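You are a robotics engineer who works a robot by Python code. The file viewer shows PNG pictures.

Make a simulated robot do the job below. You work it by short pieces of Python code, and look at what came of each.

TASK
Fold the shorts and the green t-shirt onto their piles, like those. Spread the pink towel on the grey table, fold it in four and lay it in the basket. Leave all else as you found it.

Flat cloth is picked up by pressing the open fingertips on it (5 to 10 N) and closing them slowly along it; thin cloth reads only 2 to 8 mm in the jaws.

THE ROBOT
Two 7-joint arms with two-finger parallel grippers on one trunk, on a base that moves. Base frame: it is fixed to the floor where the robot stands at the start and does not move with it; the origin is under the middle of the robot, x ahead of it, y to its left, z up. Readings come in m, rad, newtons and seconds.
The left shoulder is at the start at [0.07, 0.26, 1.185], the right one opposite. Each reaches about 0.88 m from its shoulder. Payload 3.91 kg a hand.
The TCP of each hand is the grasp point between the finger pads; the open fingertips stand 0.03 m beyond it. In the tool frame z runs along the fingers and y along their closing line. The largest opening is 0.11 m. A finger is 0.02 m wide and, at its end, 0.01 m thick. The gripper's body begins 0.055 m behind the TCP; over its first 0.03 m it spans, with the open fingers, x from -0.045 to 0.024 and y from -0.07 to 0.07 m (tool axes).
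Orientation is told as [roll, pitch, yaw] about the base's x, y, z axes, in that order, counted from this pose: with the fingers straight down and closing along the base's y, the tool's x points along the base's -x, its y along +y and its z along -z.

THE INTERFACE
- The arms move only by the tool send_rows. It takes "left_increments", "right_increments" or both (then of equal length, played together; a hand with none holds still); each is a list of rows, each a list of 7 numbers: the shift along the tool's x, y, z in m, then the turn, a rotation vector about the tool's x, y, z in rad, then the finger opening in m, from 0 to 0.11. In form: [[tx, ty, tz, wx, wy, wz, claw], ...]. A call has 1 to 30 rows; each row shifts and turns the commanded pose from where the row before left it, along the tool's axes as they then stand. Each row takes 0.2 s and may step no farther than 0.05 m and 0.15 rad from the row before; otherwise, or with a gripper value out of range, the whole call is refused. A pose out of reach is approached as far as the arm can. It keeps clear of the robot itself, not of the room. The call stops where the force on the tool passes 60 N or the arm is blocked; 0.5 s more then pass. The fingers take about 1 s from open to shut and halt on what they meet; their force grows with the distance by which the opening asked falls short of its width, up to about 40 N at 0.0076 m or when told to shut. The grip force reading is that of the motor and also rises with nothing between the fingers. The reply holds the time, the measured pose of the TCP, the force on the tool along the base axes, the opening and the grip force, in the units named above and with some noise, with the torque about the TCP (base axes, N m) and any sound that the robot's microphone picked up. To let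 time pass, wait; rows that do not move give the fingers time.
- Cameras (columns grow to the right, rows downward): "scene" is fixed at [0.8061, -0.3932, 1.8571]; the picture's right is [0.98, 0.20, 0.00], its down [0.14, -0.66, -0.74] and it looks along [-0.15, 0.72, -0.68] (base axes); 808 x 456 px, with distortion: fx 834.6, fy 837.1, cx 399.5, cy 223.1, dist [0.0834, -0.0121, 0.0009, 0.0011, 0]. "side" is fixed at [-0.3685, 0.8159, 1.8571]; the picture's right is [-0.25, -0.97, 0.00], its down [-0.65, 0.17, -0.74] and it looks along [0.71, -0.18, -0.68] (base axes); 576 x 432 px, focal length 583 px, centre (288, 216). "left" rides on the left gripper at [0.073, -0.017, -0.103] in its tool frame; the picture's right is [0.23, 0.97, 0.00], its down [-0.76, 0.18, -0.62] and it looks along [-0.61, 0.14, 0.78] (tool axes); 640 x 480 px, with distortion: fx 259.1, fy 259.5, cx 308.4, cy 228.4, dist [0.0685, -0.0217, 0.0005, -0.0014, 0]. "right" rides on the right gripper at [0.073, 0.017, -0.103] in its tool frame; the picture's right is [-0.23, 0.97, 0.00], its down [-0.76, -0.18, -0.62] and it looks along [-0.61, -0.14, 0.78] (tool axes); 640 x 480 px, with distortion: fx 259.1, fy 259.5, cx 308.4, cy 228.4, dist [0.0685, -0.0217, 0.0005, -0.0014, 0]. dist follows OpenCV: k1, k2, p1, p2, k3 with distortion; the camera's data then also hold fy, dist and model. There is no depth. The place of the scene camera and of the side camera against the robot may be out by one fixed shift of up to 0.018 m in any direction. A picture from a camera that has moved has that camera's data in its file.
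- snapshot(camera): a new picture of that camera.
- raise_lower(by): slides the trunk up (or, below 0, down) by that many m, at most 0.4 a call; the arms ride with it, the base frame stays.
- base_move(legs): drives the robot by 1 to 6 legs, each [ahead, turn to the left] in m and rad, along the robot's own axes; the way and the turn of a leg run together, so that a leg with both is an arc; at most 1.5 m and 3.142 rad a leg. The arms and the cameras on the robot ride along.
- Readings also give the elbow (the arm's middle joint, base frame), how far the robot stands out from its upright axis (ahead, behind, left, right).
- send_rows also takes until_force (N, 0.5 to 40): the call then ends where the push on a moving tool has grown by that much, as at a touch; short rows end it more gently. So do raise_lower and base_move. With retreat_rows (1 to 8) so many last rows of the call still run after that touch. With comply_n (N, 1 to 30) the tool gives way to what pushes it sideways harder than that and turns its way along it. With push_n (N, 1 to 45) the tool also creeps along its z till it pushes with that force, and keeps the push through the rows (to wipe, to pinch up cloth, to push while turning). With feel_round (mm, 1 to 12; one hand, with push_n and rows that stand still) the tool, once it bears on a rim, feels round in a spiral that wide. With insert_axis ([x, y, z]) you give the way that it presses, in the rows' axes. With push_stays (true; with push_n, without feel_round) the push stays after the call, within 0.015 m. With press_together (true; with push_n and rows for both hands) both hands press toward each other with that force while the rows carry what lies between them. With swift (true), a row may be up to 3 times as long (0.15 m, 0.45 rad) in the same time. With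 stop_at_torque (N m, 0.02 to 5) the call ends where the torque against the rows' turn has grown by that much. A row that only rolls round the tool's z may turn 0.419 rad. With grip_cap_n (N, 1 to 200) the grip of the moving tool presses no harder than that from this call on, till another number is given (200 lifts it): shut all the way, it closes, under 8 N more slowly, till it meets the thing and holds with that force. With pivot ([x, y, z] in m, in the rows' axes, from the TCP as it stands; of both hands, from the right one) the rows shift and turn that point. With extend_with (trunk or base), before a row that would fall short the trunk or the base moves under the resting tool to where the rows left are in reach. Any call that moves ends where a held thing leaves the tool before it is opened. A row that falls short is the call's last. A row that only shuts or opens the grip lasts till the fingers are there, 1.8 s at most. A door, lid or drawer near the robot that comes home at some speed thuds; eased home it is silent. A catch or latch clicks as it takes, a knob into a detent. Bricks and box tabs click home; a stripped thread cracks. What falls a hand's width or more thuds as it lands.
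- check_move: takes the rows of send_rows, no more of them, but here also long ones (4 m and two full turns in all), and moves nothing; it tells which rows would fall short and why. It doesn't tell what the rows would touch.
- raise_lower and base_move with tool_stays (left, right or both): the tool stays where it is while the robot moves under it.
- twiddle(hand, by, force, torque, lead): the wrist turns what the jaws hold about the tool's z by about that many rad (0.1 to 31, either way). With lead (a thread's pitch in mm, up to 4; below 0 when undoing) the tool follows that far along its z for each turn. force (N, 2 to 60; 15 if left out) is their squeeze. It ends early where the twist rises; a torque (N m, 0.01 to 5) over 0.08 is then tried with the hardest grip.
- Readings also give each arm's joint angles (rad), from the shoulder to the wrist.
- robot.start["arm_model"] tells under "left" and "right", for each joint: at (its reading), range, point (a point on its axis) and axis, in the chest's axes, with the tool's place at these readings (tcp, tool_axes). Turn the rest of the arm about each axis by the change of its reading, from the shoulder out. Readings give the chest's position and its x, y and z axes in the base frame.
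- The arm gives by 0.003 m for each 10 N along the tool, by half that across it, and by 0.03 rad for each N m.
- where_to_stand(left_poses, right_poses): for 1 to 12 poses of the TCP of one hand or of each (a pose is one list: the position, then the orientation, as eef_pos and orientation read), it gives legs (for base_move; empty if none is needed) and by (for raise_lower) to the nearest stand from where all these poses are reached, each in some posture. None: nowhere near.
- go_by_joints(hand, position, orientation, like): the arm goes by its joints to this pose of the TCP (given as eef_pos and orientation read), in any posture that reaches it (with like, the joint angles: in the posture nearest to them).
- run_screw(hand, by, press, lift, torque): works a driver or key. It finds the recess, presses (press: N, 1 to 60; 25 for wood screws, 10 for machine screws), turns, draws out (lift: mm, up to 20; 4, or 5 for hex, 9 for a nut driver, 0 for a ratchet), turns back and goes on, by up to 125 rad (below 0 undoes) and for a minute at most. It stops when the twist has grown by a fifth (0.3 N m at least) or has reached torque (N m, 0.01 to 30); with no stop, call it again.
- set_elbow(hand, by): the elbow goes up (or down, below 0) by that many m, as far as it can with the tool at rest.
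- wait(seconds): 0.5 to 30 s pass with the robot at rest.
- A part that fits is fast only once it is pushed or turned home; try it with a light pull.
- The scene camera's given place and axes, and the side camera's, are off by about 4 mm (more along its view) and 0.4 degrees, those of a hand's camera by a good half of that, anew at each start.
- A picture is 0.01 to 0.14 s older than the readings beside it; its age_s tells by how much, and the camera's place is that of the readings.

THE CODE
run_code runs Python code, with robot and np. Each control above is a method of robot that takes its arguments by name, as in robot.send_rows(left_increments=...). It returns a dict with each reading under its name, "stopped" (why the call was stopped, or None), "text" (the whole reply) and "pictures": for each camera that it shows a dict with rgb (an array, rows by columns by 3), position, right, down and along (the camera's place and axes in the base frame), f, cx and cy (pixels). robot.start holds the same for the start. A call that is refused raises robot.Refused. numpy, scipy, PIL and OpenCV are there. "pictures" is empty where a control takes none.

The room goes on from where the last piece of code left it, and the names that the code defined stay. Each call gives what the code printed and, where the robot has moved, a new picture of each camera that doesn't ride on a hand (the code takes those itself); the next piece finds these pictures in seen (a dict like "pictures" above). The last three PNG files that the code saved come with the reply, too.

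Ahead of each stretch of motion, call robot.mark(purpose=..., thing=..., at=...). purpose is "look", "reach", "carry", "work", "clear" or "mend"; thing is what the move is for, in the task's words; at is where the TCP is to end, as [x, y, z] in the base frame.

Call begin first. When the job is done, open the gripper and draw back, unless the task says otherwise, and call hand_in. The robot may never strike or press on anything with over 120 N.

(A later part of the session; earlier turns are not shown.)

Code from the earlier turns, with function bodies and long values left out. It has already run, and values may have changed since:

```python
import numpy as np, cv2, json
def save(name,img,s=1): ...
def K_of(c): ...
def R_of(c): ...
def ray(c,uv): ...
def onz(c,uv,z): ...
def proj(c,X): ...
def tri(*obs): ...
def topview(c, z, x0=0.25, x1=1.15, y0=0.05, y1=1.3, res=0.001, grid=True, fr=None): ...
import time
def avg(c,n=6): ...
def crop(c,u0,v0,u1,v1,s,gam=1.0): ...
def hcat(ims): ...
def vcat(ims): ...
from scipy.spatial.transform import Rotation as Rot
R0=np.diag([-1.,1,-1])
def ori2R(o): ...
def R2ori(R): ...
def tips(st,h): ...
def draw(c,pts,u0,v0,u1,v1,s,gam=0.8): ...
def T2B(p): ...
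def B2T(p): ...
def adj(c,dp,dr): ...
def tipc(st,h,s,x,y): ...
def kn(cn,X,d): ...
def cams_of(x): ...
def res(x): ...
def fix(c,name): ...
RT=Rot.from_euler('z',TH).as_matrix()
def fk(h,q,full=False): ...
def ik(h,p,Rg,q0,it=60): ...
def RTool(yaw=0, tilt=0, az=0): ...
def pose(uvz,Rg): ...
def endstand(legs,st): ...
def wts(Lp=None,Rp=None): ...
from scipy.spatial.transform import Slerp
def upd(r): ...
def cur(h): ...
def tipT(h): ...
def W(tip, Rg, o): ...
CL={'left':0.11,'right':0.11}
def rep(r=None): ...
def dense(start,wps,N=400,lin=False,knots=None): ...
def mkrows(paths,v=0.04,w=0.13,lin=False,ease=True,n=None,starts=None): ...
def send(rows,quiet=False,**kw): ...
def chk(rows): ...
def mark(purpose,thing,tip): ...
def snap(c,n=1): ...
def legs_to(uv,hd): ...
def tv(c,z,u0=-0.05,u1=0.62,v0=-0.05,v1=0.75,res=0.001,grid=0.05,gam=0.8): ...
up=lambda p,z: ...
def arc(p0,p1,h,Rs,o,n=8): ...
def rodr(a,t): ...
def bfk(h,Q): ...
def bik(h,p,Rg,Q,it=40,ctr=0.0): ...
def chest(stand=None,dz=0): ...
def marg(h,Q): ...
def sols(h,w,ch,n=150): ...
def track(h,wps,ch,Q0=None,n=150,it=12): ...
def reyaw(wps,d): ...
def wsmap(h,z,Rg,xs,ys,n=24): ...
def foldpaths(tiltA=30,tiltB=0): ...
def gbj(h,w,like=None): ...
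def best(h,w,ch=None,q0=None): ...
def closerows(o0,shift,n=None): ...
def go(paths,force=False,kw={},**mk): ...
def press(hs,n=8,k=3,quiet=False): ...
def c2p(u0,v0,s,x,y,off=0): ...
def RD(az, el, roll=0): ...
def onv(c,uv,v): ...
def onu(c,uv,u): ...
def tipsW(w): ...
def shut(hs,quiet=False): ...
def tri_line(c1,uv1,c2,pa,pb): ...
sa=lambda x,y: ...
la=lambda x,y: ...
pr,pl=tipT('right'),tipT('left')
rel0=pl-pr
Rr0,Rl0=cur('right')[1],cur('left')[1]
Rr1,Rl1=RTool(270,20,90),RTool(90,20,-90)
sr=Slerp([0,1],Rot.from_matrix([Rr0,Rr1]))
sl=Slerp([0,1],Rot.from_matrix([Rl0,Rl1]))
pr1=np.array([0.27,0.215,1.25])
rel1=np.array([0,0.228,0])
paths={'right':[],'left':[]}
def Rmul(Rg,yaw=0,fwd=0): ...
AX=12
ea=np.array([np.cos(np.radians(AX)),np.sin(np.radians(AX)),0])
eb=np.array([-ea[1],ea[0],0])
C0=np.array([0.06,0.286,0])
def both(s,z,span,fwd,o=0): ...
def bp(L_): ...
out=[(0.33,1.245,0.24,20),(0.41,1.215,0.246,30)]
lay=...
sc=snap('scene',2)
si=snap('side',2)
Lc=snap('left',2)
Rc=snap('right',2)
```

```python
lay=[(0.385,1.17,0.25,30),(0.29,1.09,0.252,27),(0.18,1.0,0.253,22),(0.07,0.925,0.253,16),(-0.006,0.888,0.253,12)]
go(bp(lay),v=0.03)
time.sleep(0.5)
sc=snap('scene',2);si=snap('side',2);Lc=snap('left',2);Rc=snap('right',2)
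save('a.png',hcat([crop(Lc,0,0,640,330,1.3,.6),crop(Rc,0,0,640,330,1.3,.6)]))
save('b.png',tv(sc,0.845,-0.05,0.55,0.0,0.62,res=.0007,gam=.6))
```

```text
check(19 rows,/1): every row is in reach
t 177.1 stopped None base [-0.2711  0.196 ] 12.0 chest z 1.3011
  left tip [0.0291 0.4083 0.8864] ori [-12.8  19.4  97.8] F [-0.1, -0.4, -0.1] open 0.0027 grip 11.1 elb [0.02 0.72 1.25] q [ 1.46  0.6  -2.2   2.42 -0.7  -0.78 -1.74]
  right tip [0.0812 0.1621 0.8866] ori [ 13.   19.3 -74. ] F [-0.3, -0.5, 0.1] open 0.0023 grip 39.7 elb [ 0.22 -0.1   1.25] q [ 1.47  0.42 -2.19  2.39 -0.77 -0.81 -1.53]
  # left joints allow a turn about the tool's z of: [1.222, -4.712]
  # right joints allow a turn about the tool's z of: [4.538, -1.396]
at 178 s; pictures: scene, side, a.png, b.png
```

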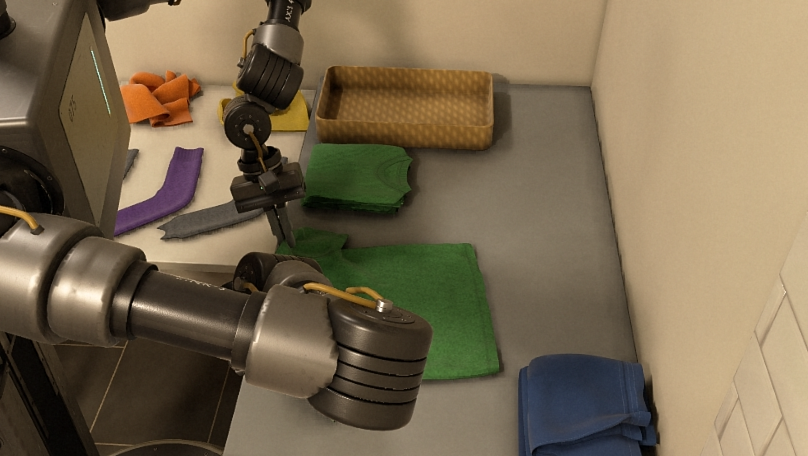

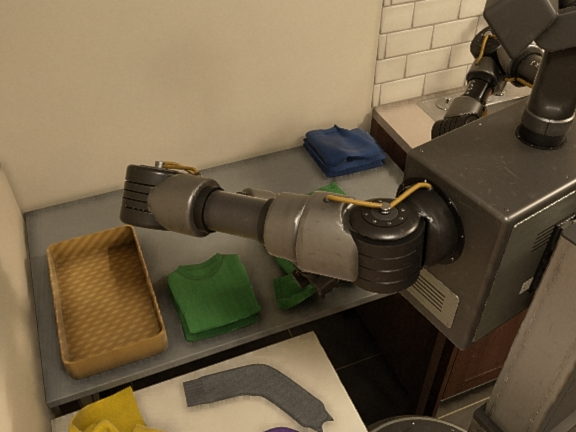

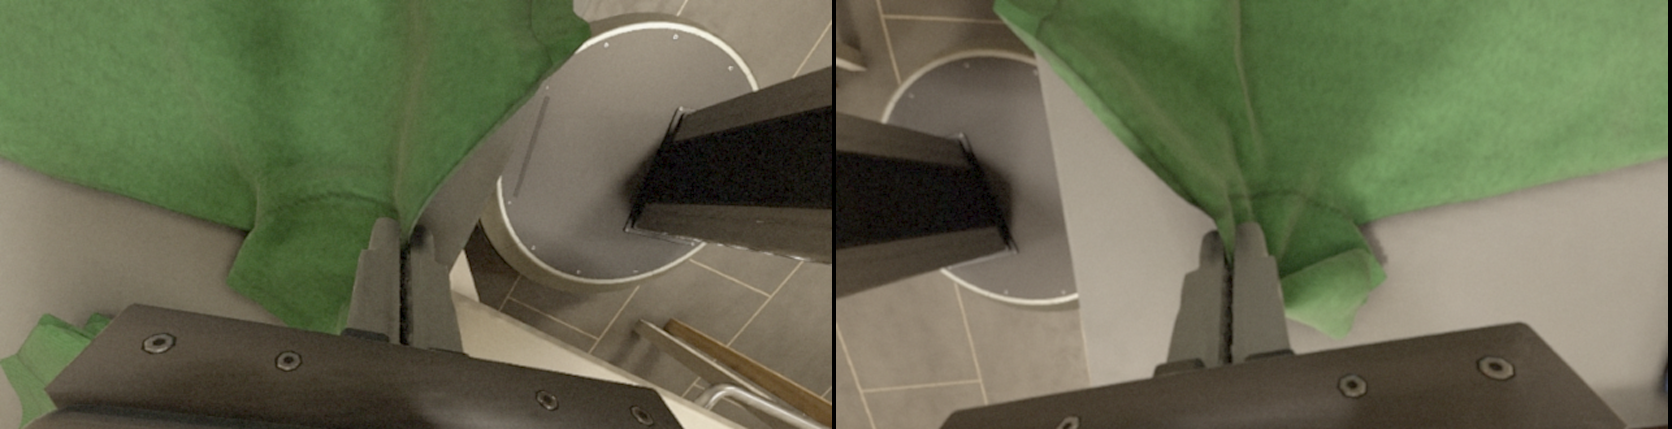

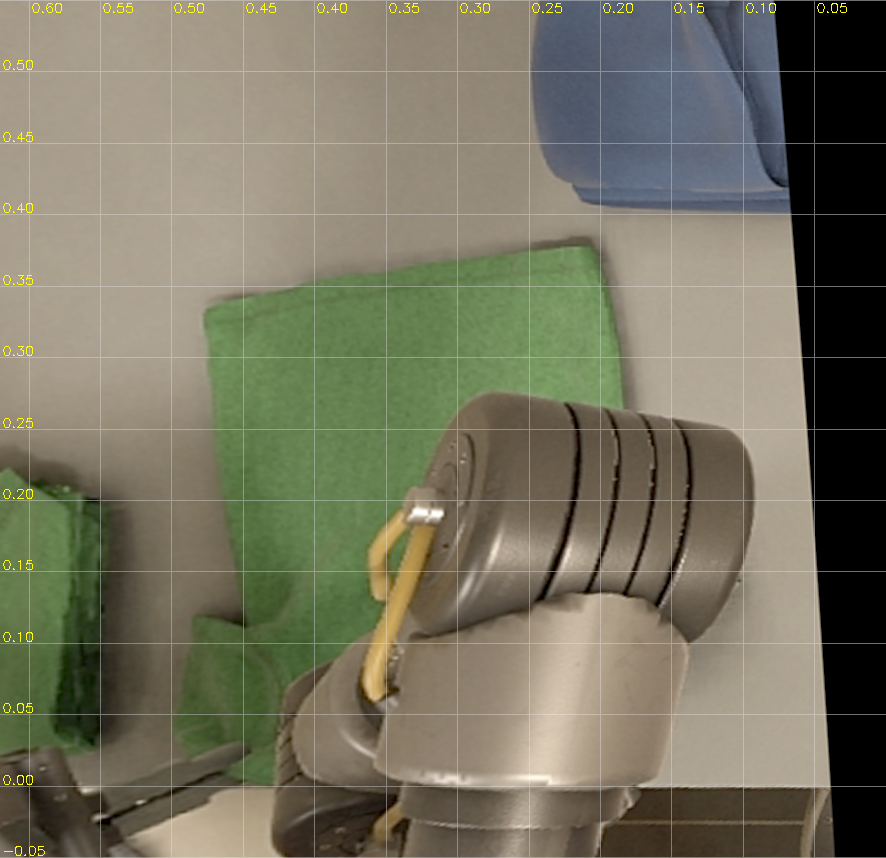

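```python
go(bp([(0.004,0.866,0.253,11),(0.012,0.849,0.253,10)]),v=0.015)
mark('clear','green t-shirt',(0.06,0.45,0.97))
CL['left']=CL['right']=0.003
go(bp([(0.012,0.851,0.255,10,0.022),(0.010,0.875,0.275,10,0.026)]),v=0.012,ease=False)
go(bp([(0.03,0.97,0.34,5,0.03)]),v=0.035)
sc=snap('scene',3);si=snap('side',2);Lc=snap('left',3);Rc=snap('right',3)
save('a.png',hcat([crop(Lc,0,0,640,330,1.3,.6),crop(Rc,0,0,640,330,1.3,.6)]))
save('b.png',hcat([tv(c,0.845,-0.05,0.45,0.0,0.58,res=.001,gam=.6) for c in(Lc,sc,Rc)]))
```

```text
check(4 rows,/1): every row is in reach
t 179.0 stopped None base [-0.2711  0.196 ] 12.0 chest z 1.3011
  left tip [0.0456 0.4116 0.8497] ori [-10.9  19.7  98.3] F [-0.2, -0.6, 0.6] open 0.0027 grip 11.4 elb [0.   0.73 1.22] q [ 1.37  0.63 -2.17  2.27 -0.62 -0.68 -1.91]
  right tip [0.0987 0.1647 0.8494] ori [ 10.6  19.7 -74.2] F [-0.1, -0.1, 1.6] open 0.0023 grip 40.0 elb [ 0.21 -0.13  1.22] q [ 1.37  0.5  -2.15  2.24 -0.68 -0.7  -1.77]
  # left joints allow a turn about the tool's z of: [1.047, -4.887]
  # right joints allow a turn about the tool's z of: [4.712, -1.222]
check(3 rows,/1): every row is in reach
t 180.3 stopped None base [-0.2711  0.196 ] 12.0 chest z 1.301
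  left tip [0.0416 0.4224 0.8743] ori [-10.7  19.7  98.4] F [-0.2, -0.4, 0.0] open 0.0261 grip 0.1 elb [0.   0.74 1.24] q [ 1.44  0.67 -2.16  2.34 -0.67 -0.66 -1.86]
  right tip [0.0981 0.1531 0.8747] ori [ 10.7  19.8 -74.2] F [-0.3, 0.1, 0.3] open 0.0246 grip 0.1 elb [ 0.22 -0.14  1.24] q [ 1.43  0.52 -2.15  2.32 -0.73 -0.7  -1.7 ]
  # left joints allow a turn about the tool's z of: [1.047, -4.887]
  # right joints allow a turn about the tool's z of: [4.712, -1.222]
check(5 rows,/1): every row is in reach
t 182.2 stopped None base [-0.2711  0.196 ] 12.0 chest z 1.3013
  left tip [0.0545 0.4584 0.9705] ori [ -4.9  20.  100.3] F [-0.2, -0.6, 0.3] open 0.0293 grip 0.2 elb [-0.03  0.76  1.34] q [ 1.78  0.78 -2.15  2.41 -0.8  -0.27 -1.7 ]
  right tip [0.1252 0.1257 0.9695] ori [  5.1  19.7 -76.5] F [-0.2, 0.0, 0.4] open 0.0304 grip 0.1 elb [ 0.21 -0.17  1.34] q [ 1.75  0.63 -2.12  2.41 -0.81 -0.33 -1.55]
  # left joints allow a turn about the tool's z of: [1.222, -4.712]
  # right joints allow a turn about the tool's z of: [4.538, -1.396]
at 182 s; pictures: scene, side, a.png, b.png
```

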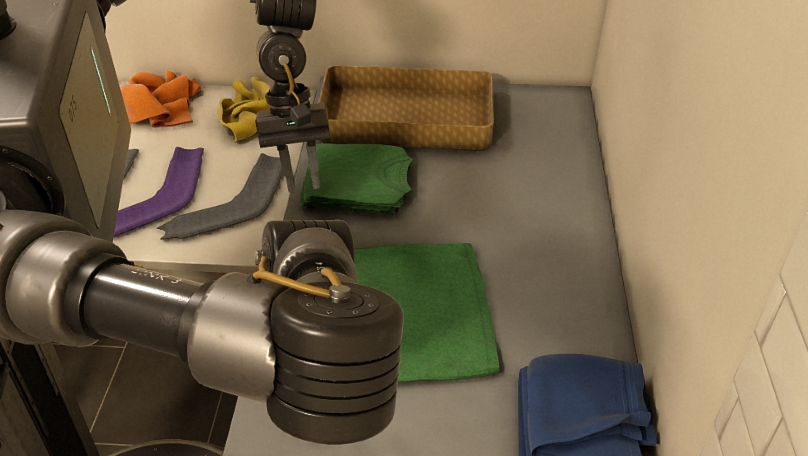

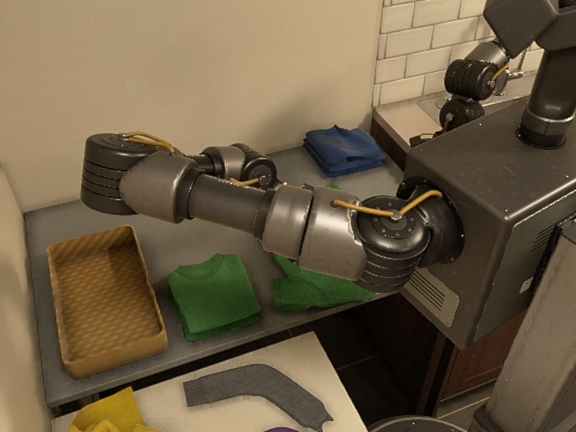

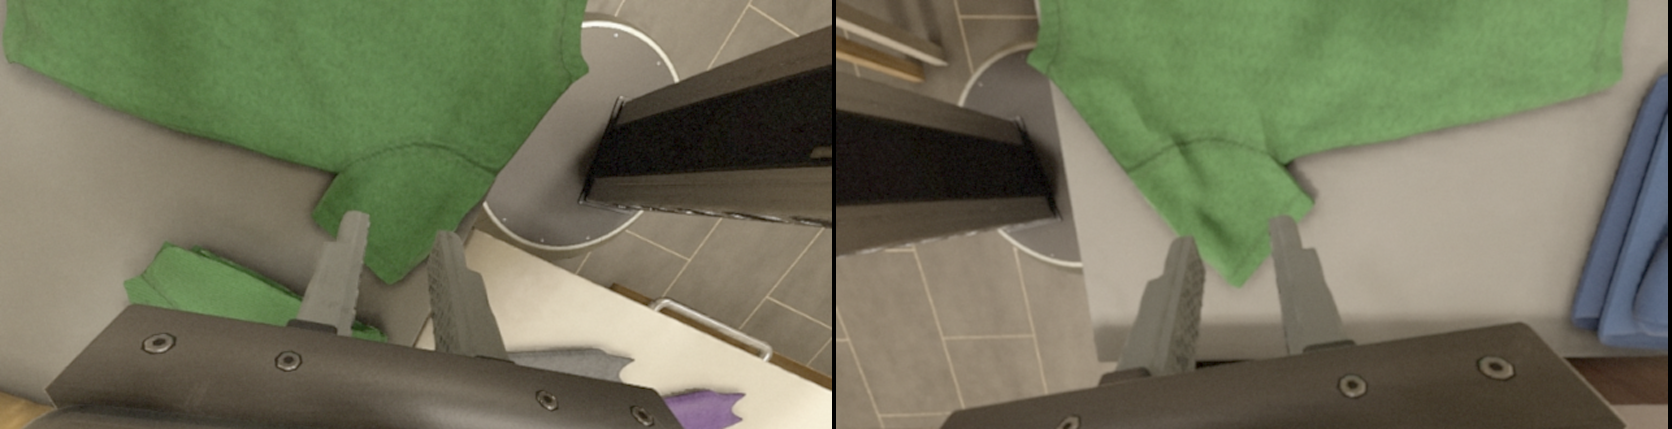

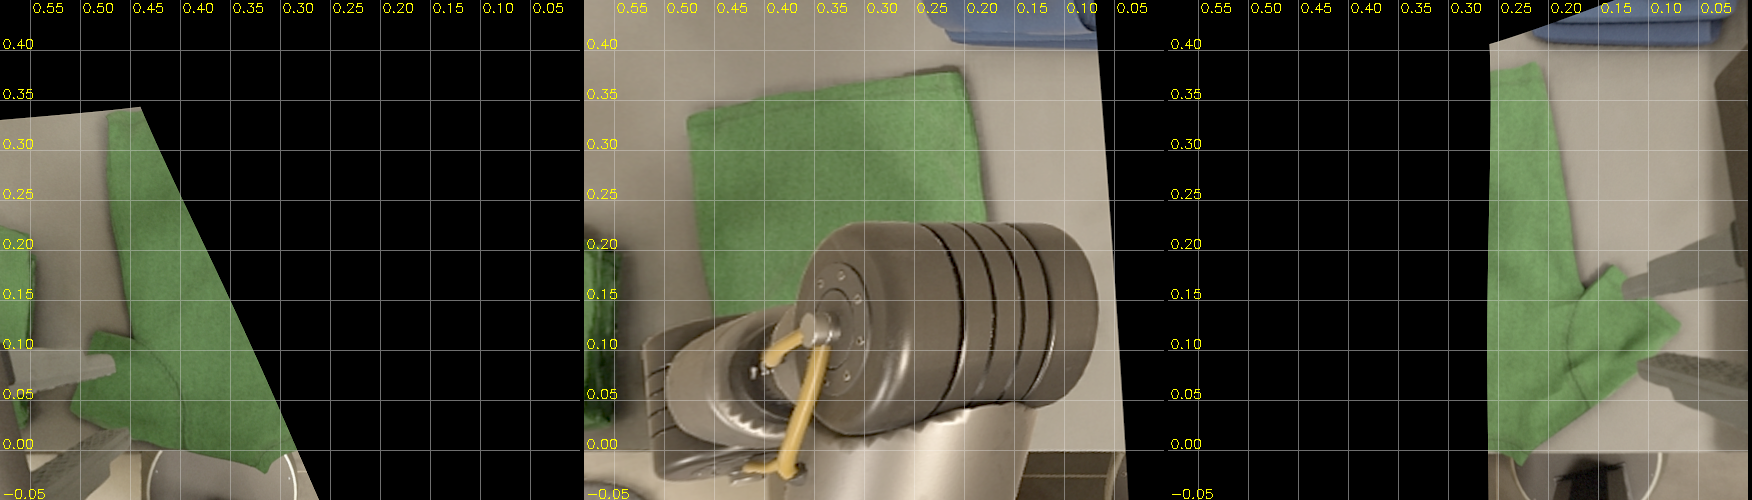

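```python
AX=10.4;ea=np.array([np.cos(np.radians(AX)),np.sin(np.radians(AX)),0]);eb=np.array([-ea[1],ea[0],0]);O=np.array([-0.015,0.271,0])
def SP(s,t,z): return O+s*ea+t*eb+[0,0,z]
def SI(p): return np.array([(p-O)@ea,(p-O)@eb,p[2]])
def stv(c,z,s0=-0.04,s1=0.42,t0=-0.26,t1=0.26,res=0.0008,gam=.6):
    im=topview(c,z,s0,s1,t0,t1,res,0.05,fr=lambda P_:T2B(O+P_[:,:1]*ea+P_[:,1:2]*eb+P_[:,2:]*[0,0,1]));return ((im/255.)**gam*255).astype(np.uint8)
save('a.png',hcat([stv(Lc,0.844,t0=0,res=.0005),stv(Rc,0.844,t1=0,res=.0005),stv(sc,0.844,s0=0.15,res=.0008)]))
def RS(roll=0,fwd=0,yaw=180): return Rmul(Rmul(RTool(yaw,roll,90),0,fwd),AX)
def sidefold(sg,fwd=10):
    sl=arc(SP(0.118,sg*0.195,0.843),SP(0.118,-sg*0.025,0.853),0.085,lambda t:RS(0),0)
    hm=arc(SP(0.365,sg*0.114,0.843),SP(0.365,sg*0.043,0.852),0.03,lambda t:RS(sg*35*t,fwd),0)
    return [W(SP(0.118,sg*0.205,0.843),RS(0),0)]+sl,[W(SP(0.365,sg*0.124,0.843),RS(0,fwd),0)]+hm
for sg,hs in((1,('left','right')),(-1,('right','left'))):
  sl,hm=sidefold(sg)
  for hd in(4,8,12,15,18,21):
    ch=chest((-0.271,0.196,hd),0.117)
    print(sg,hd,[None if t is None else round(float(t[0]),2) for t in(track(hs[0],sl,ch,n=40),track(hs[1],hm,ch,n=40))])
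```

```text
1 4 [0.2, None]
1 8 [0.27, None]
1 12 [0.28, None]
1 15 [0.23, None]
1 18 [0.18, 0.03]
1 21 [0.14, 0.1]
-1 4 [0.07, 0.12]
-1 8 [0.13, 0.06]
-1 12 [0.2, None]
-1 15 [0.24, None]
-1 18 [0.24, None]
-1 21 [0.19, None]
at 182 s; pictures: a.png
```

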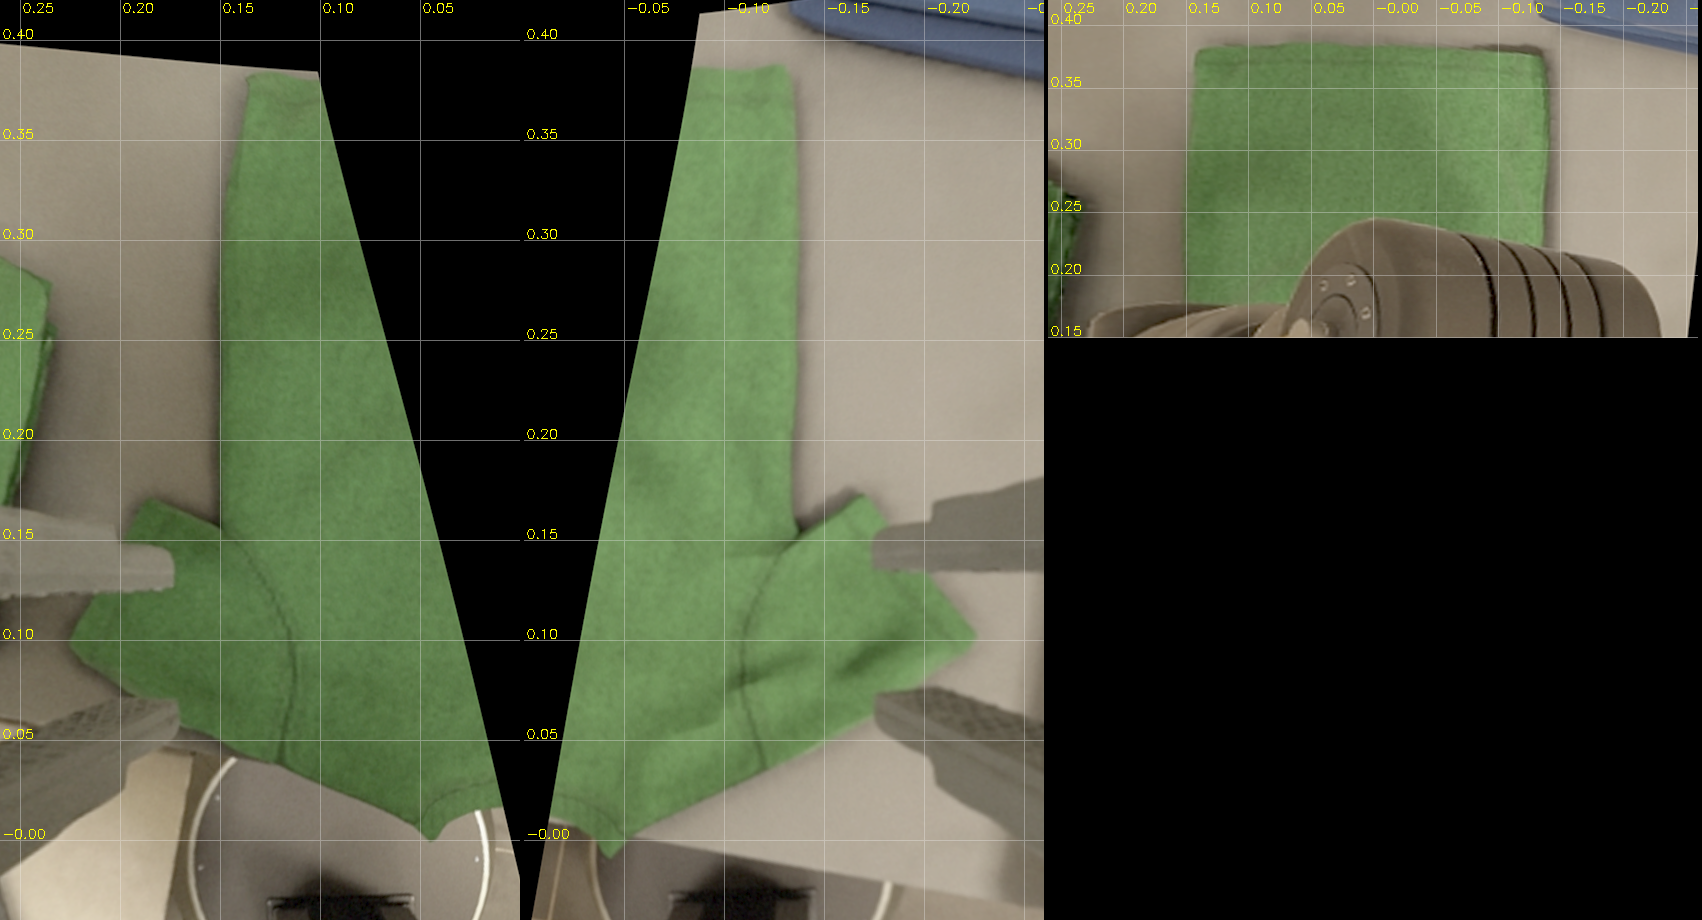

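```python
def segd(a,b,c,d,n=12):
    s=np.linspace(0,1,n)[:,None];return np.linalg.norm((a+s*(b-a))[:,None]-(c+s*(d-c))[None],axis=2).min()
def caps(pts,w):
    p,Rg=w[0],w[1];l=lambda v:p+Rg@np.array(v)
    return [(pts[1],pts[3],.055),(pts[3],pts[4],.06),(pts[4],pts[5],.055),(pts[5],l([0,0,-.1]),.045),(l([-.01,-.05,-.08]),l([-.01,.05,-.08]),.035),(l([0,0,-.13]),l([.073,0,-.103]),.025)]
def clear(t1,w1,t2,w2):
    return min(segd(a,b,c,d)-r1-r2 for i in range(len(w1)) for a,b,r1 in caps(t1[2][i],w1[i]) for c,d,r2 in caps(t2[2][i],w2[i]))
for sg,hs,hds in((1,('left','right'),(19,21,24)),(-1,('right','left'),(0,3,6))):
 for fwd in(5,15,25):
  sl,hm=sidefold(sg,fwd)
  for hd in hds:
   for dz in(0.06,0.117):
    ch=chest((-0.271,0.196,hd),dz);t1,t2=track(hs[0],sl,ch,n=30),track(hs[1],hm,ch,n=30)
    print(sg,fwd,hd,dz,[None if t is None else round(float(t[0]),2) for t in(t1,t2)],None if t1 is None or t2 is None else round(clear(t1,sl,t2,hm),3))
```

```text
1 5 19 0.06 [0.17, -0.01] -0.051
1 5 19 0.117 [0.17, 0.0] -0.001
1 5 21 0.06 [0.14, -0.03] -0.061
1 5 21 0.117 [0.14, 0.07] 0.003
1 5 24 0.06 [0.09, 0.07] 0.063
1 5 24 0.117 [0.09, -0.01] -0.062
1 15 19 0.06 [0.17, -0.01] -0.052
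1 15 19 0.117 [0.16, 0.09] 0.054
1 15 21 0.06 [0.13, 0.12] 0.054
1 15 21 0.117 [0.14, 0.15] 0.054
1 15 24 0.06 [0.09, 0.21] 0.054
1 15 24 0.117 [0.09, 0.18] -0.012
1 25 19 0.06 [0.17, 0.15] 0.024
1 25 19 0.117 [0.17, 0.19] 0.024
1 25 21 0.06 [0.13, 0.2] 0.024
1 25 21 0.117 [0.14, 0.23] 0.024
1 25 24 0.06 [0.09, 0.24] 0.024
1 25 24 0.117 [0.09, 0.3] 0.024
-1 5 0 0.06 [0.01, 0.19] 0.076
-1 5 0 0.117 [0.01, 0.12] 0.061
-1 5 3 0.06 [0.06, 0.07] 0.059
-1 5 3 0.117 [0.06, 0.11] -0.039
-1 5 6 0.06 [0.1, -0.03] -0.07
-1 5 6 0.117 [0.1, 0.06] 0.002
-1 15 0 0.06 [0.01, 0.28] 0.054
-1 15 0 0.117 [0.01, 0.26] 0.054
-1 15 3 0.06 [0.06, 0.21] 0.054
-1 15 3 0.117 [0.06, 0.21] 0.054
-1 15 6 0.06 [0.1, 0.14] 0.054
-1 15 6 0.117 [0.1, 0.15] 0.054
-1 25 0 0.06 [0.01, 0.3] 0.024
-1 25 0 0.117 [0.01, 0.33] 0.024
-1 25 3 0.06 [0.06, 0.25] 0.024
-1 25 3 0.117 [0.06, 0.3] 0.024
-1 25 6 0.06 [0.1, 0.2] 0.024
-1 25 6 0.117 [0.1, 0.24] 0.024
at 182 s; pictures: none, as the robot has not moved
```

```python
mark('reach','green t-shirt',SP(0.365,0.124,0.843))
r=upd(robot.base_move(legs=[[0.0,float(np.radians(9))]]));rep()
FW=17
paths={'left':[W(SP(0.11,0.22,0.95),RS(-8,0,140),0.03),W(SP(0.118,0.205,0.885),RS(0),0.03)],
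       'right':[W(SP(0.29,-0.01,0.96),RS(8,10,225),0.028),W(SP(0.353,0.124,0.885),RS(0,FW),0.026)]}
sl,hm=sidefold(1,FW)
chk(mkrows({'left':paths['left']+sl,'right':paths['right']+hm}))
go(paths)
sc=snap('scene',3);Lc=snap('left',3);Rc=snap('right',3)
save('a.png',hcat([stv(Lc,0.844,0.0,0.22,0.08,0.28,res=.0003),stv(Rc,0.844,0.22,0.44,0.0,0.2,res=.0003)]))
```

```text
t 183.7 stopped None base [-0.272   0.1934] 21.1 chest z 1.3013
  left tip [0.0075 0.508  0.9699] ori [ -5.   20.1 109.4] F [0.0, -0.4, 0.2] open 0.0293 grip 0.0 elb [-0.12  0.8   1.34] q [ 1.78  0.78 -2.15  2.42 -0.8  -0.27 -1.7 ]
  right tip [0.13   0.1904 0.9701] ori [  5.3  19.9 -67.3] F [0.0, 0.4, 0.3] open 0.0304 grip 0.1 elb [ 0.26 -0.1   1.34] q [ 1.75  0.63 -2.12  2.42 -0.81 -0.33 -1.55]
check(24 rows,/1): every row is in reach
check(15 rows,/1): every row is in reach
t 187.1 stopped None base [-0.272   0.1934] 21.1 chest z 1.2986
  left tip [0.0642 0.4935 0.8854] ori [  -0.1   -0.2 -169.8] F [-0.1, -0.4, 0.4] open 0.0293 grip 0.1 elb [0.01 0.68 1.31] q [ 1.65  0.31 -2.18  2.02 -1.01 -0.17 -0.12]
  right tip [0.3104 0.4554 0.8851] ori [  -0.2   17.1 -169.8] F [-0.3, 0.0, 0.2] open 0.0277 grip 0.0 elb [0.17 0.23 1.25] q [ 1.48 -0.28 -2.04  0.83 -1.11 -0.06 -0.2 ]
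  # left joints allow a turn about the tool's z of: [2.967, -3.142]
  # right joints allow a turn about the tool's z of: [5.411, -3.142]
at 187 s; pictures: scene, side, a.png
```

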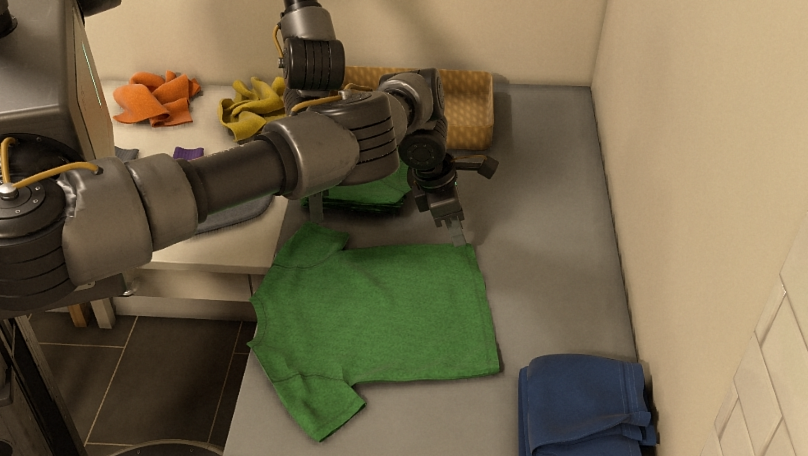

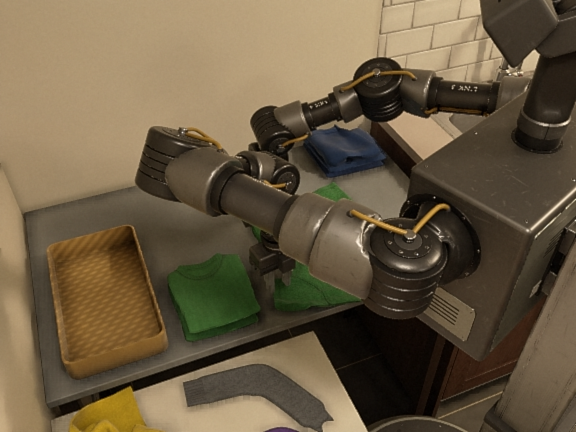

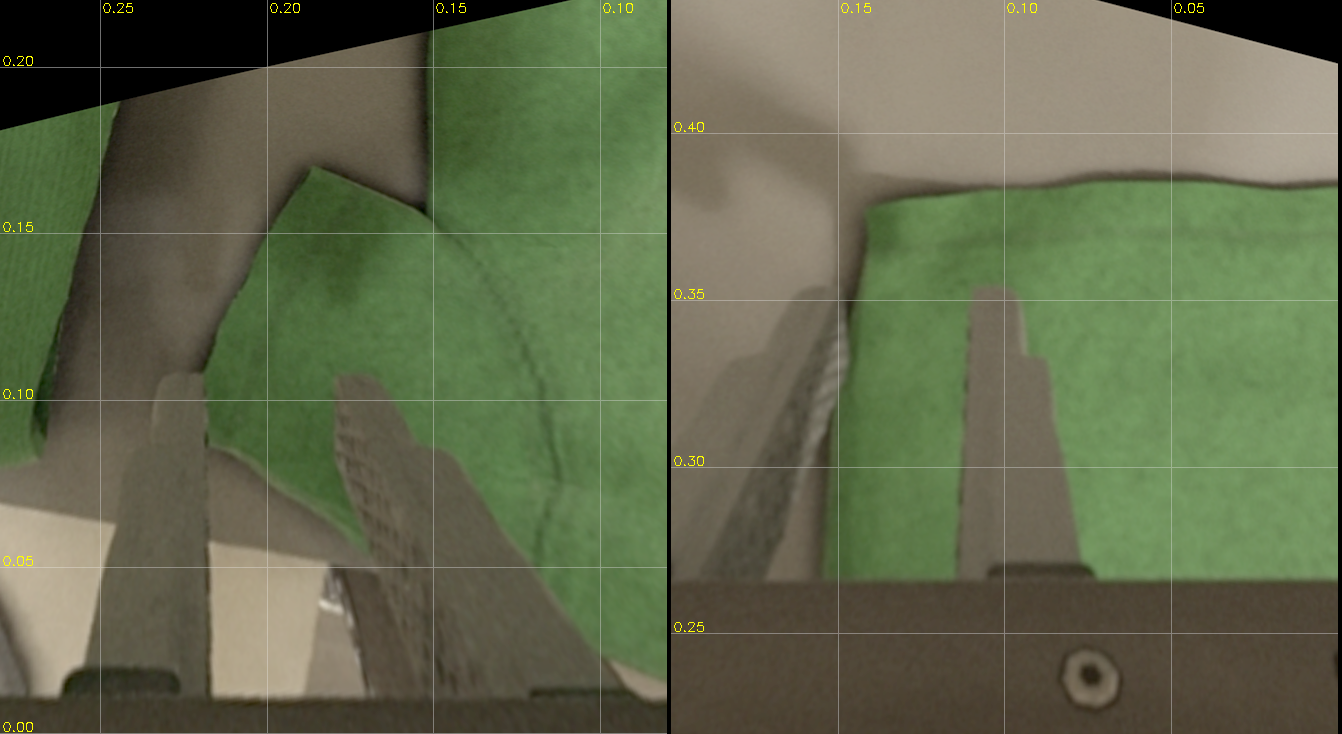

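```python
def pinch(shifts,n=7,k=5):
    # shifts: hand -> shift along the tool's y while closing
    return send({h:[[0,s/k,0,0,0,0,float(o)] for o in np.linspace(CL[h],0,k+1)[1:]]+[[0,0,0,0,0,0,0.0]]*3 for h,s in shifts.items()},push_n=n)
go({'left':[W(SP(0.116,0.203,0.847),RS(0),0.03)],'right':[W(SP(0.361,0.1325,0.850),RS(0,FW),0.027)]},v=0.02)
press(['left','right'],7,2)
pinch({'left':0.012,'right':0.011})
time.sleep(0.5)
Lc=snap('left',2);Rc=snap('right',2);save('a.png',hcat([crop(Lc,180,60,460,300,2.8,.6),crop(Rc,180,60,460,300,2.8,.6)]))
print(SI(tipT('left')),SI(tipT('right')))
```

```text
check(2 rows,/1): every row is in reach
t 188.2 stopped None base [-0.272   0.1934] 21.1 chest z 1.2986
  left tip [0.0625 0.4911 0.8468] ori [  -0.     0.2 -169.4] F [0.1, -0.5, 0.3] open 0.0293 grip 0.1 elb [0.01 0.68 1.28] q [ 1.56  0.3  -2.2   1.96 -0.98 -0.24 -0.17]
  right tip [0.3159 0.4667 0.8498] ori [   0.3   16.9 -169.6] F [-0.1, -0.2, 0.1] open 0.0277 grip 0.1 elb [0.14 0.25 1.22] q [ 1.37 -0.39 -2.14  0.53 -1.05  0.04 -0.32]
  # left joints allow a turn about the tool's z of: [2.793, -3.142]
  # right joints allow a turn about the tool's z of: [5.061, -2.967]
t 189.3 stopped None base [-0.272   0.1934] 21.1 chest z 1.2987
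  left tip [0.0626 0.4914 0.8424] ori [   0.     0.3 -169.4] F [0.0, 0.8, 9.1] open 0.0289 grip 0.1 elb [0.01 0.68 1.27] q [ 1.55  0.3  -2.2   1.95 -0.97 -0.25 -0.18]
  right tip [0.3184 0.4665 0.8445] ori [   0.5   17.1 -169.6] F [-0.7, -0.2, 8.9] open 0.0277 grip 0.0 elb [0.13 0.26 1.21] q [ 1.35 -0.42 -2.18  0.45 -1.04  0.07 -0.35]
  # left joints allow a turn about the tool's z of: [2.793, -3.316]
  # right joints allow a turn about the tool's z of: [5.061, -2.793]
t 191.3 stopped None base [-0.272   0.1934] 21.1 chest z 1.2987
  left tip [0.0641 0.4799 0.8425] ori [  -0.2    0.1 -169.4] F [-1.2, 1.0, 7.9] open 0.0027 grip 5.0 elb [0.02 0.67 1.27] q [ 1.54  0.27 -2.19  1.94 -0.99 -0.24 -0.15]
  right tip [0.3203 0.4565 0.8446] ori [   0.1   17.2 -169.3] F [-0.8, 1.4, 7.9] open 0.0039 grip 6.2 elb [0.15 0.24 1.22] q [ 1.38 -0.34 -2.12  0.61 -1.03 -0.01 -0.31]
  # left joints allow a turn about the tool's z of: [2.967, -3.142]
  # right joints allow a turn about the tool's z of: [5.236, -2.967]
[0.1155 0.1912 0.8425] [0.3633 0.1219 0.8446]
at 191 s; pictures: scene, side, a.png
```

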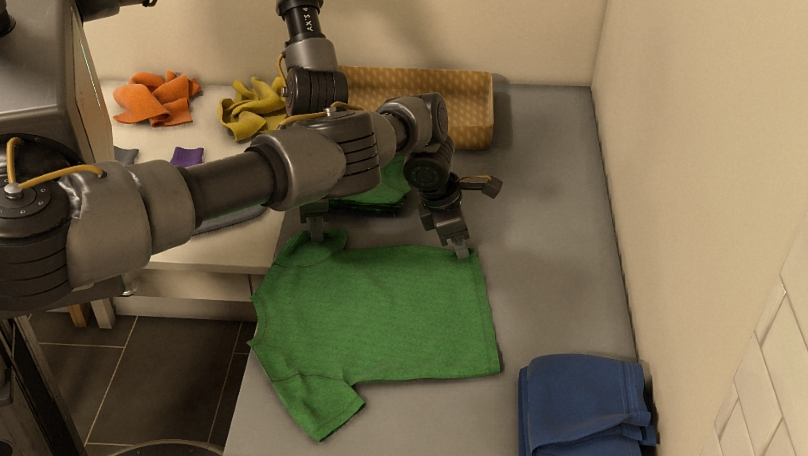

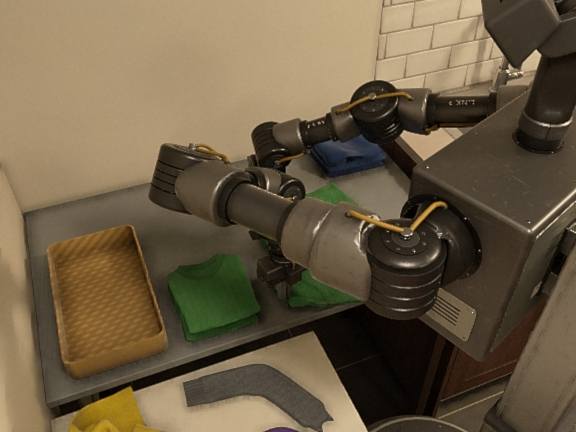

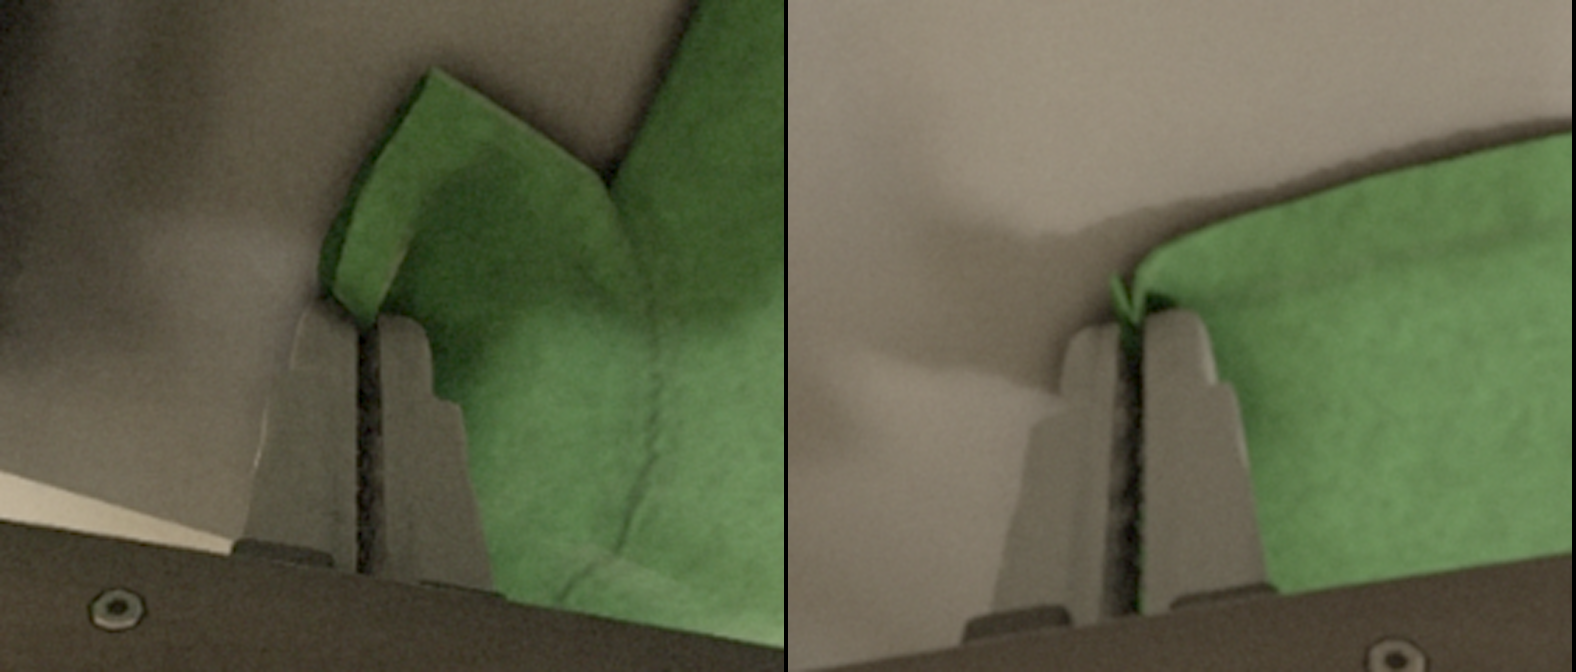

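```python
sl=arc(SP(0.1155,0.191,0.843),SP(0.114,-0.017,0.855),0.08,lambda t:RS(0),0)
hm=arc(SP(0.363,0.122,0.845),SP(0.362,0.044,0.856),0.03,lambda t:RS(35*t,FW),0)
mark('work','green t-shirt',SP(0.114,-0.017,0.855))
go({'left':sl,'right':hm},v=0.022,w=0.08)
sc=snap('scene',3);Lc=snap('left',2);Rc=snap('right',2);save('a.png',hcat([crop(Lc,0,0,640,330,1.3,.6),crop(Rc,0,0,640,330,1.3,.6)]))
save('b.png',stv(sc,0.845,res=.0005))
```

```text
check(15 rows,/1): every row is in reach
t 194.8 stopped None base [-0.272   0.1934] 21.1 chest z 1.3019
  left tip [0.1008 0.2744 0.8524] ori [   0.4    0.  -169.8] F [0.1, -0.4, 0.5] open 0.0027 grip 4.6 elb [0.08 0.48 1.25] q [ 1.47 -0.24 -2.05  1.64 -1.12 -0.12  0.11]
  right tip [0.3332 0.3791 0.8527] ori [ -35.    16.9 -169.8] F [-0.1, -0.1, 0.8] open 0.0039 grip 6.4 elb [ 0.25 -0.    1.2 ] q [ 1.32  0.38 -1.95  1.39 -0.39 -0.14 -0.55]
  # left joints allow a turn about the tool's z of: [3.316, -2.967]
  # right joints allow a turn about the tool's z of: [5.061, -2.793]
at 195 s; pictures: scene, side, a.png, b.png
```

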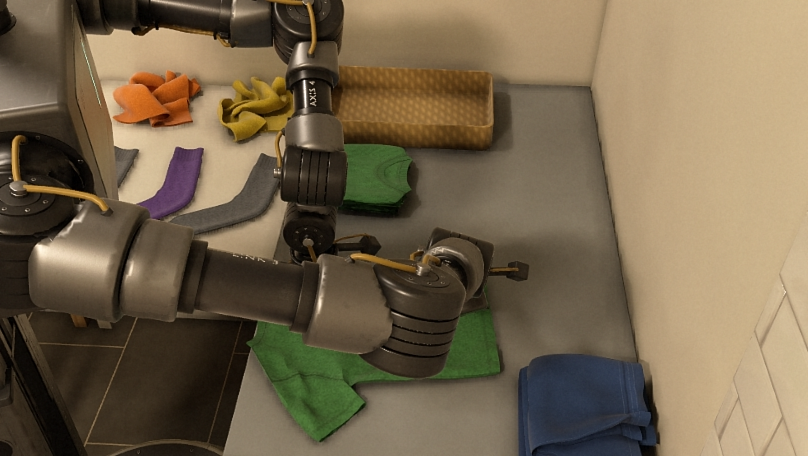

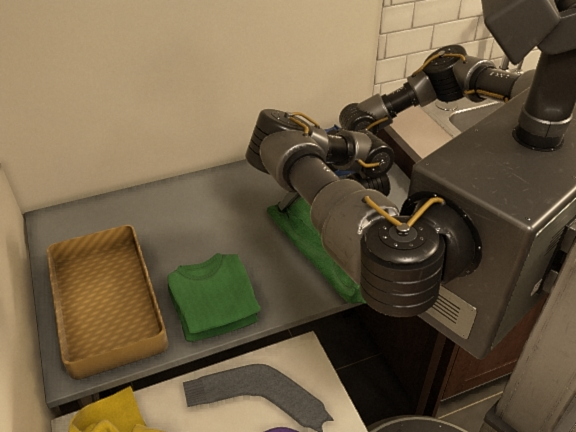

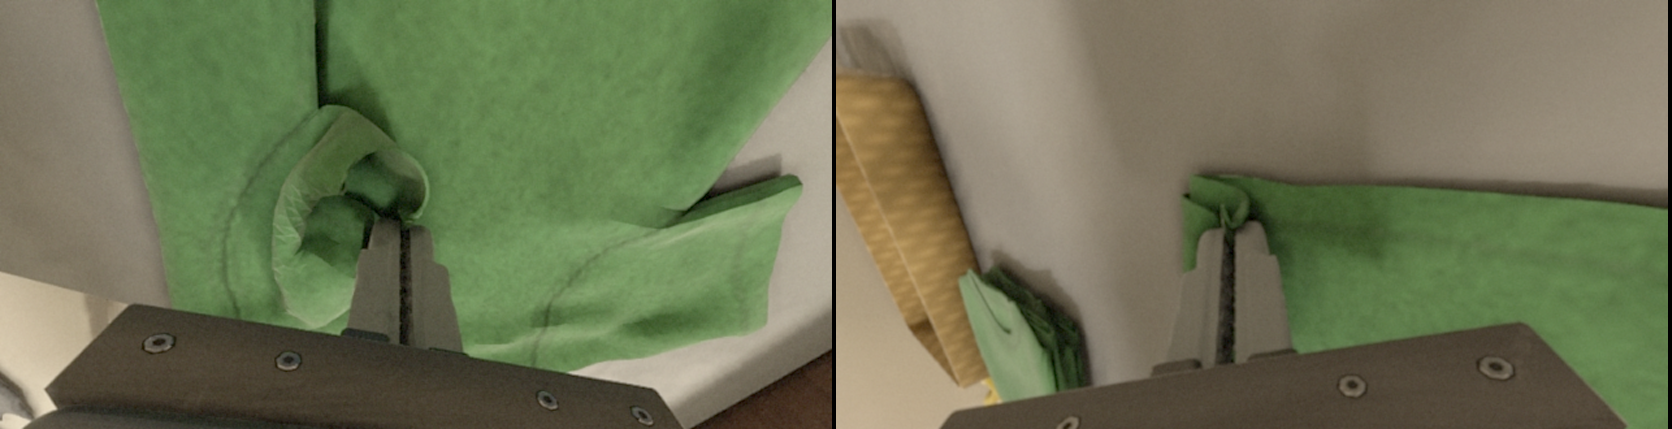

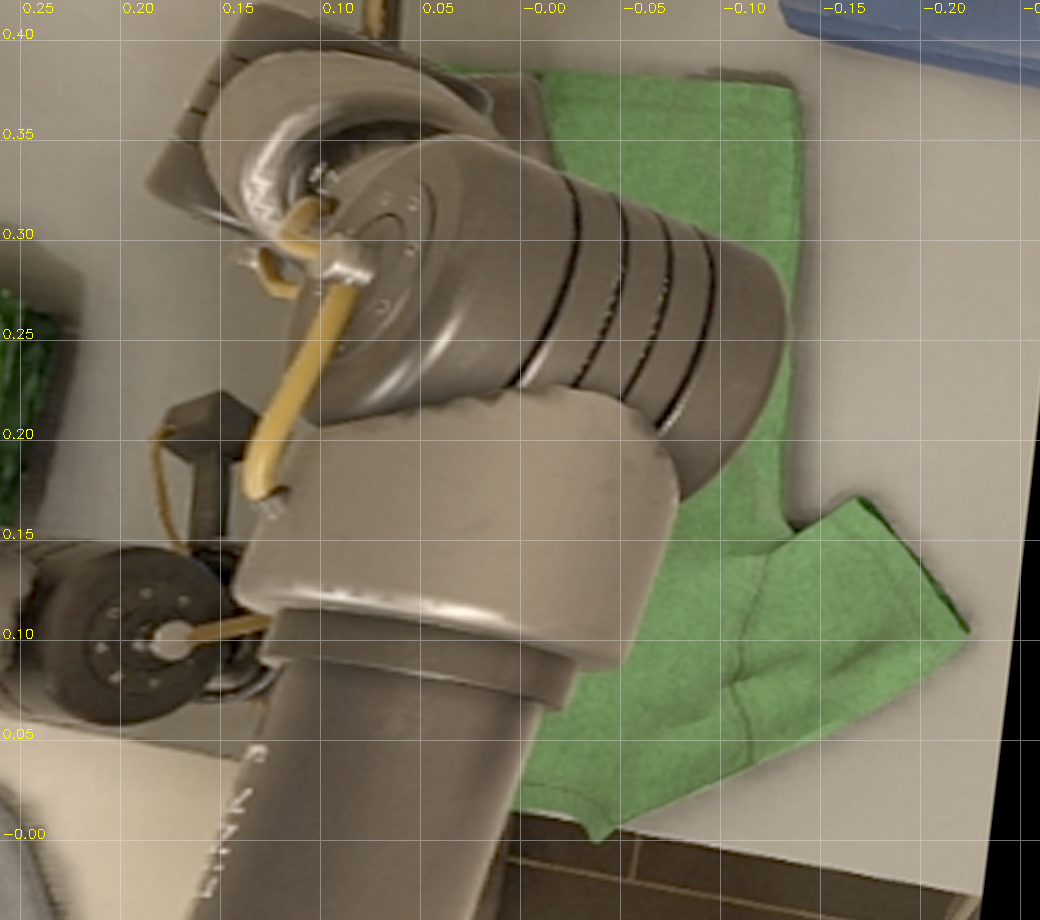

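```python
si=snap('side',3)
save('a.png',hcat([stv(Lc,0.848,0.0,0.22,-0.1,0.15,res=.0004),stv(Rc,0.848,0.28,0.42,-0.05,0.15,res=.0004),stv(si,0.848,-0.02,0.42,-0.05,0.2,res=.0007)]))
```

```text
at 195 s; pictures: a.png
```

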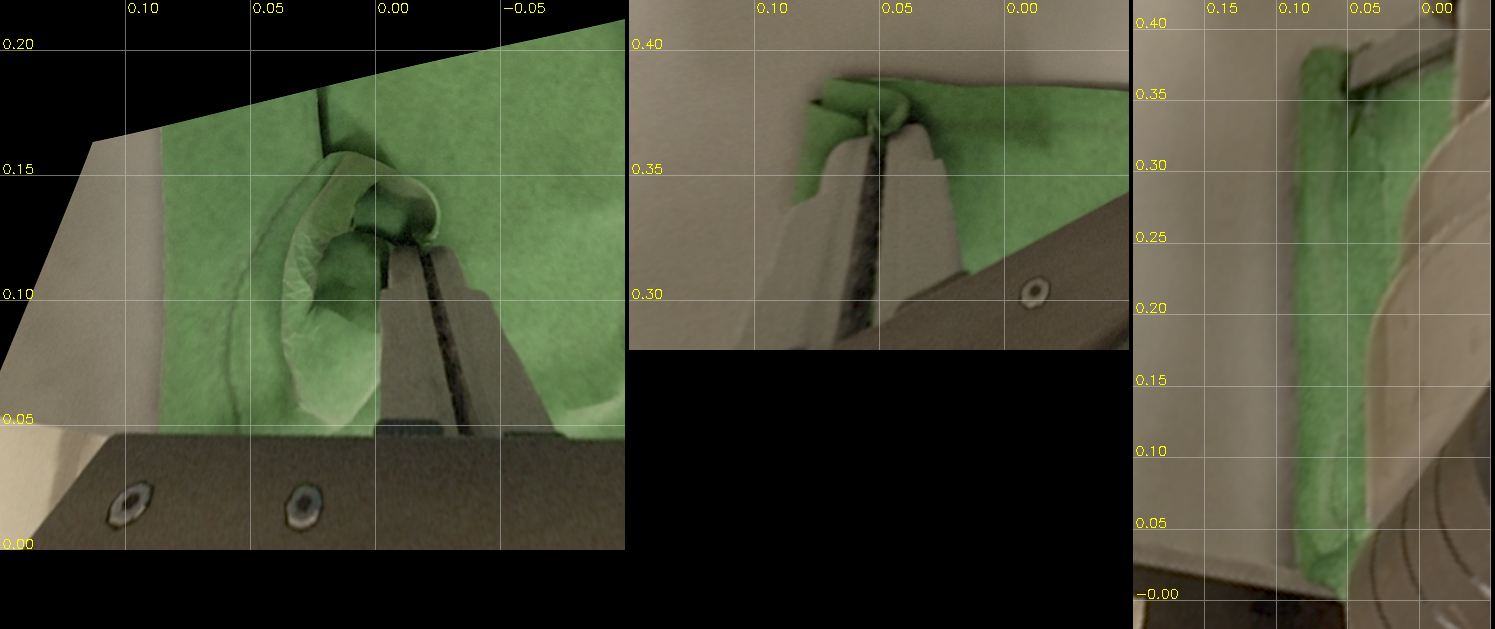

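```python
CL['left']=0.003;CL['right']=0.004
mark('clear','green t-shirt',SP(0.12,0.0,0.92))
go({'left':[W(SP(0.114,-0.019,0.858),RS(0),0.02),W(SP(0.114,-0.026,0.872),RS(0),0.025),W(SP(0.114,-0.02,0.915),RS(0),0.025)],
    'right':[W(SP(0.362,0.036,0.859),RS(35,FW),0.018),W(SP(0.362,0.010,0.868),RS(33,FW),0.022),W(SP(0.355,-0.02,0.915),RS(22,FW),0.025)]},v=0.012,w=0.08)
sc=snap('scene',3);Lc=snap('left',3);Rc=snap('right',3);si=snap('side',3)
save('a.png',hcat([stv(Lc,0.848,0.0,0.22,-0.1,0.15,res=.0004),stv(Rc,0.848,0.22,0.42,-0.05,0.15,res=.0004),stv(si,0.848,-0.02,0.42,-0.05,0.2,res=.0007)]))
```

```text
check(10 rows,/1): every row is in reach
t 197.5 stopped None base [-0.272   0.1934] 21.1 chest z 1.3013
  left tip [0.1005 0.2715 0.9156] ori [  -0.2    0.  -169.7] F [0.2, -0.4, 0.3] open 0.0257 grip 0.1 elb [0.08 0.49 1.3 ] q [ 1.59 -0.23 -1.94  1.74 -1.21 -0.04  0.2 ]
  right tip [0.3376 0.3149 0.9145] ori [ -21.9   16.8 -169.5] F [-0.3, 0.1, 0.3] open 0.023 grip 0.0 elb [ 0.27 -0.02  1.27] q [ 1.53  0.44 -1.97  1.63 -0.71 -0.24 -0.33]
  # left joints allow a turn about the tool's z of: [3.316, -2.793]
  # right joints allow a turn about the tool's z of: [3.665, -2.967]
at 198 s; pictures: scene, side, a.png
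```

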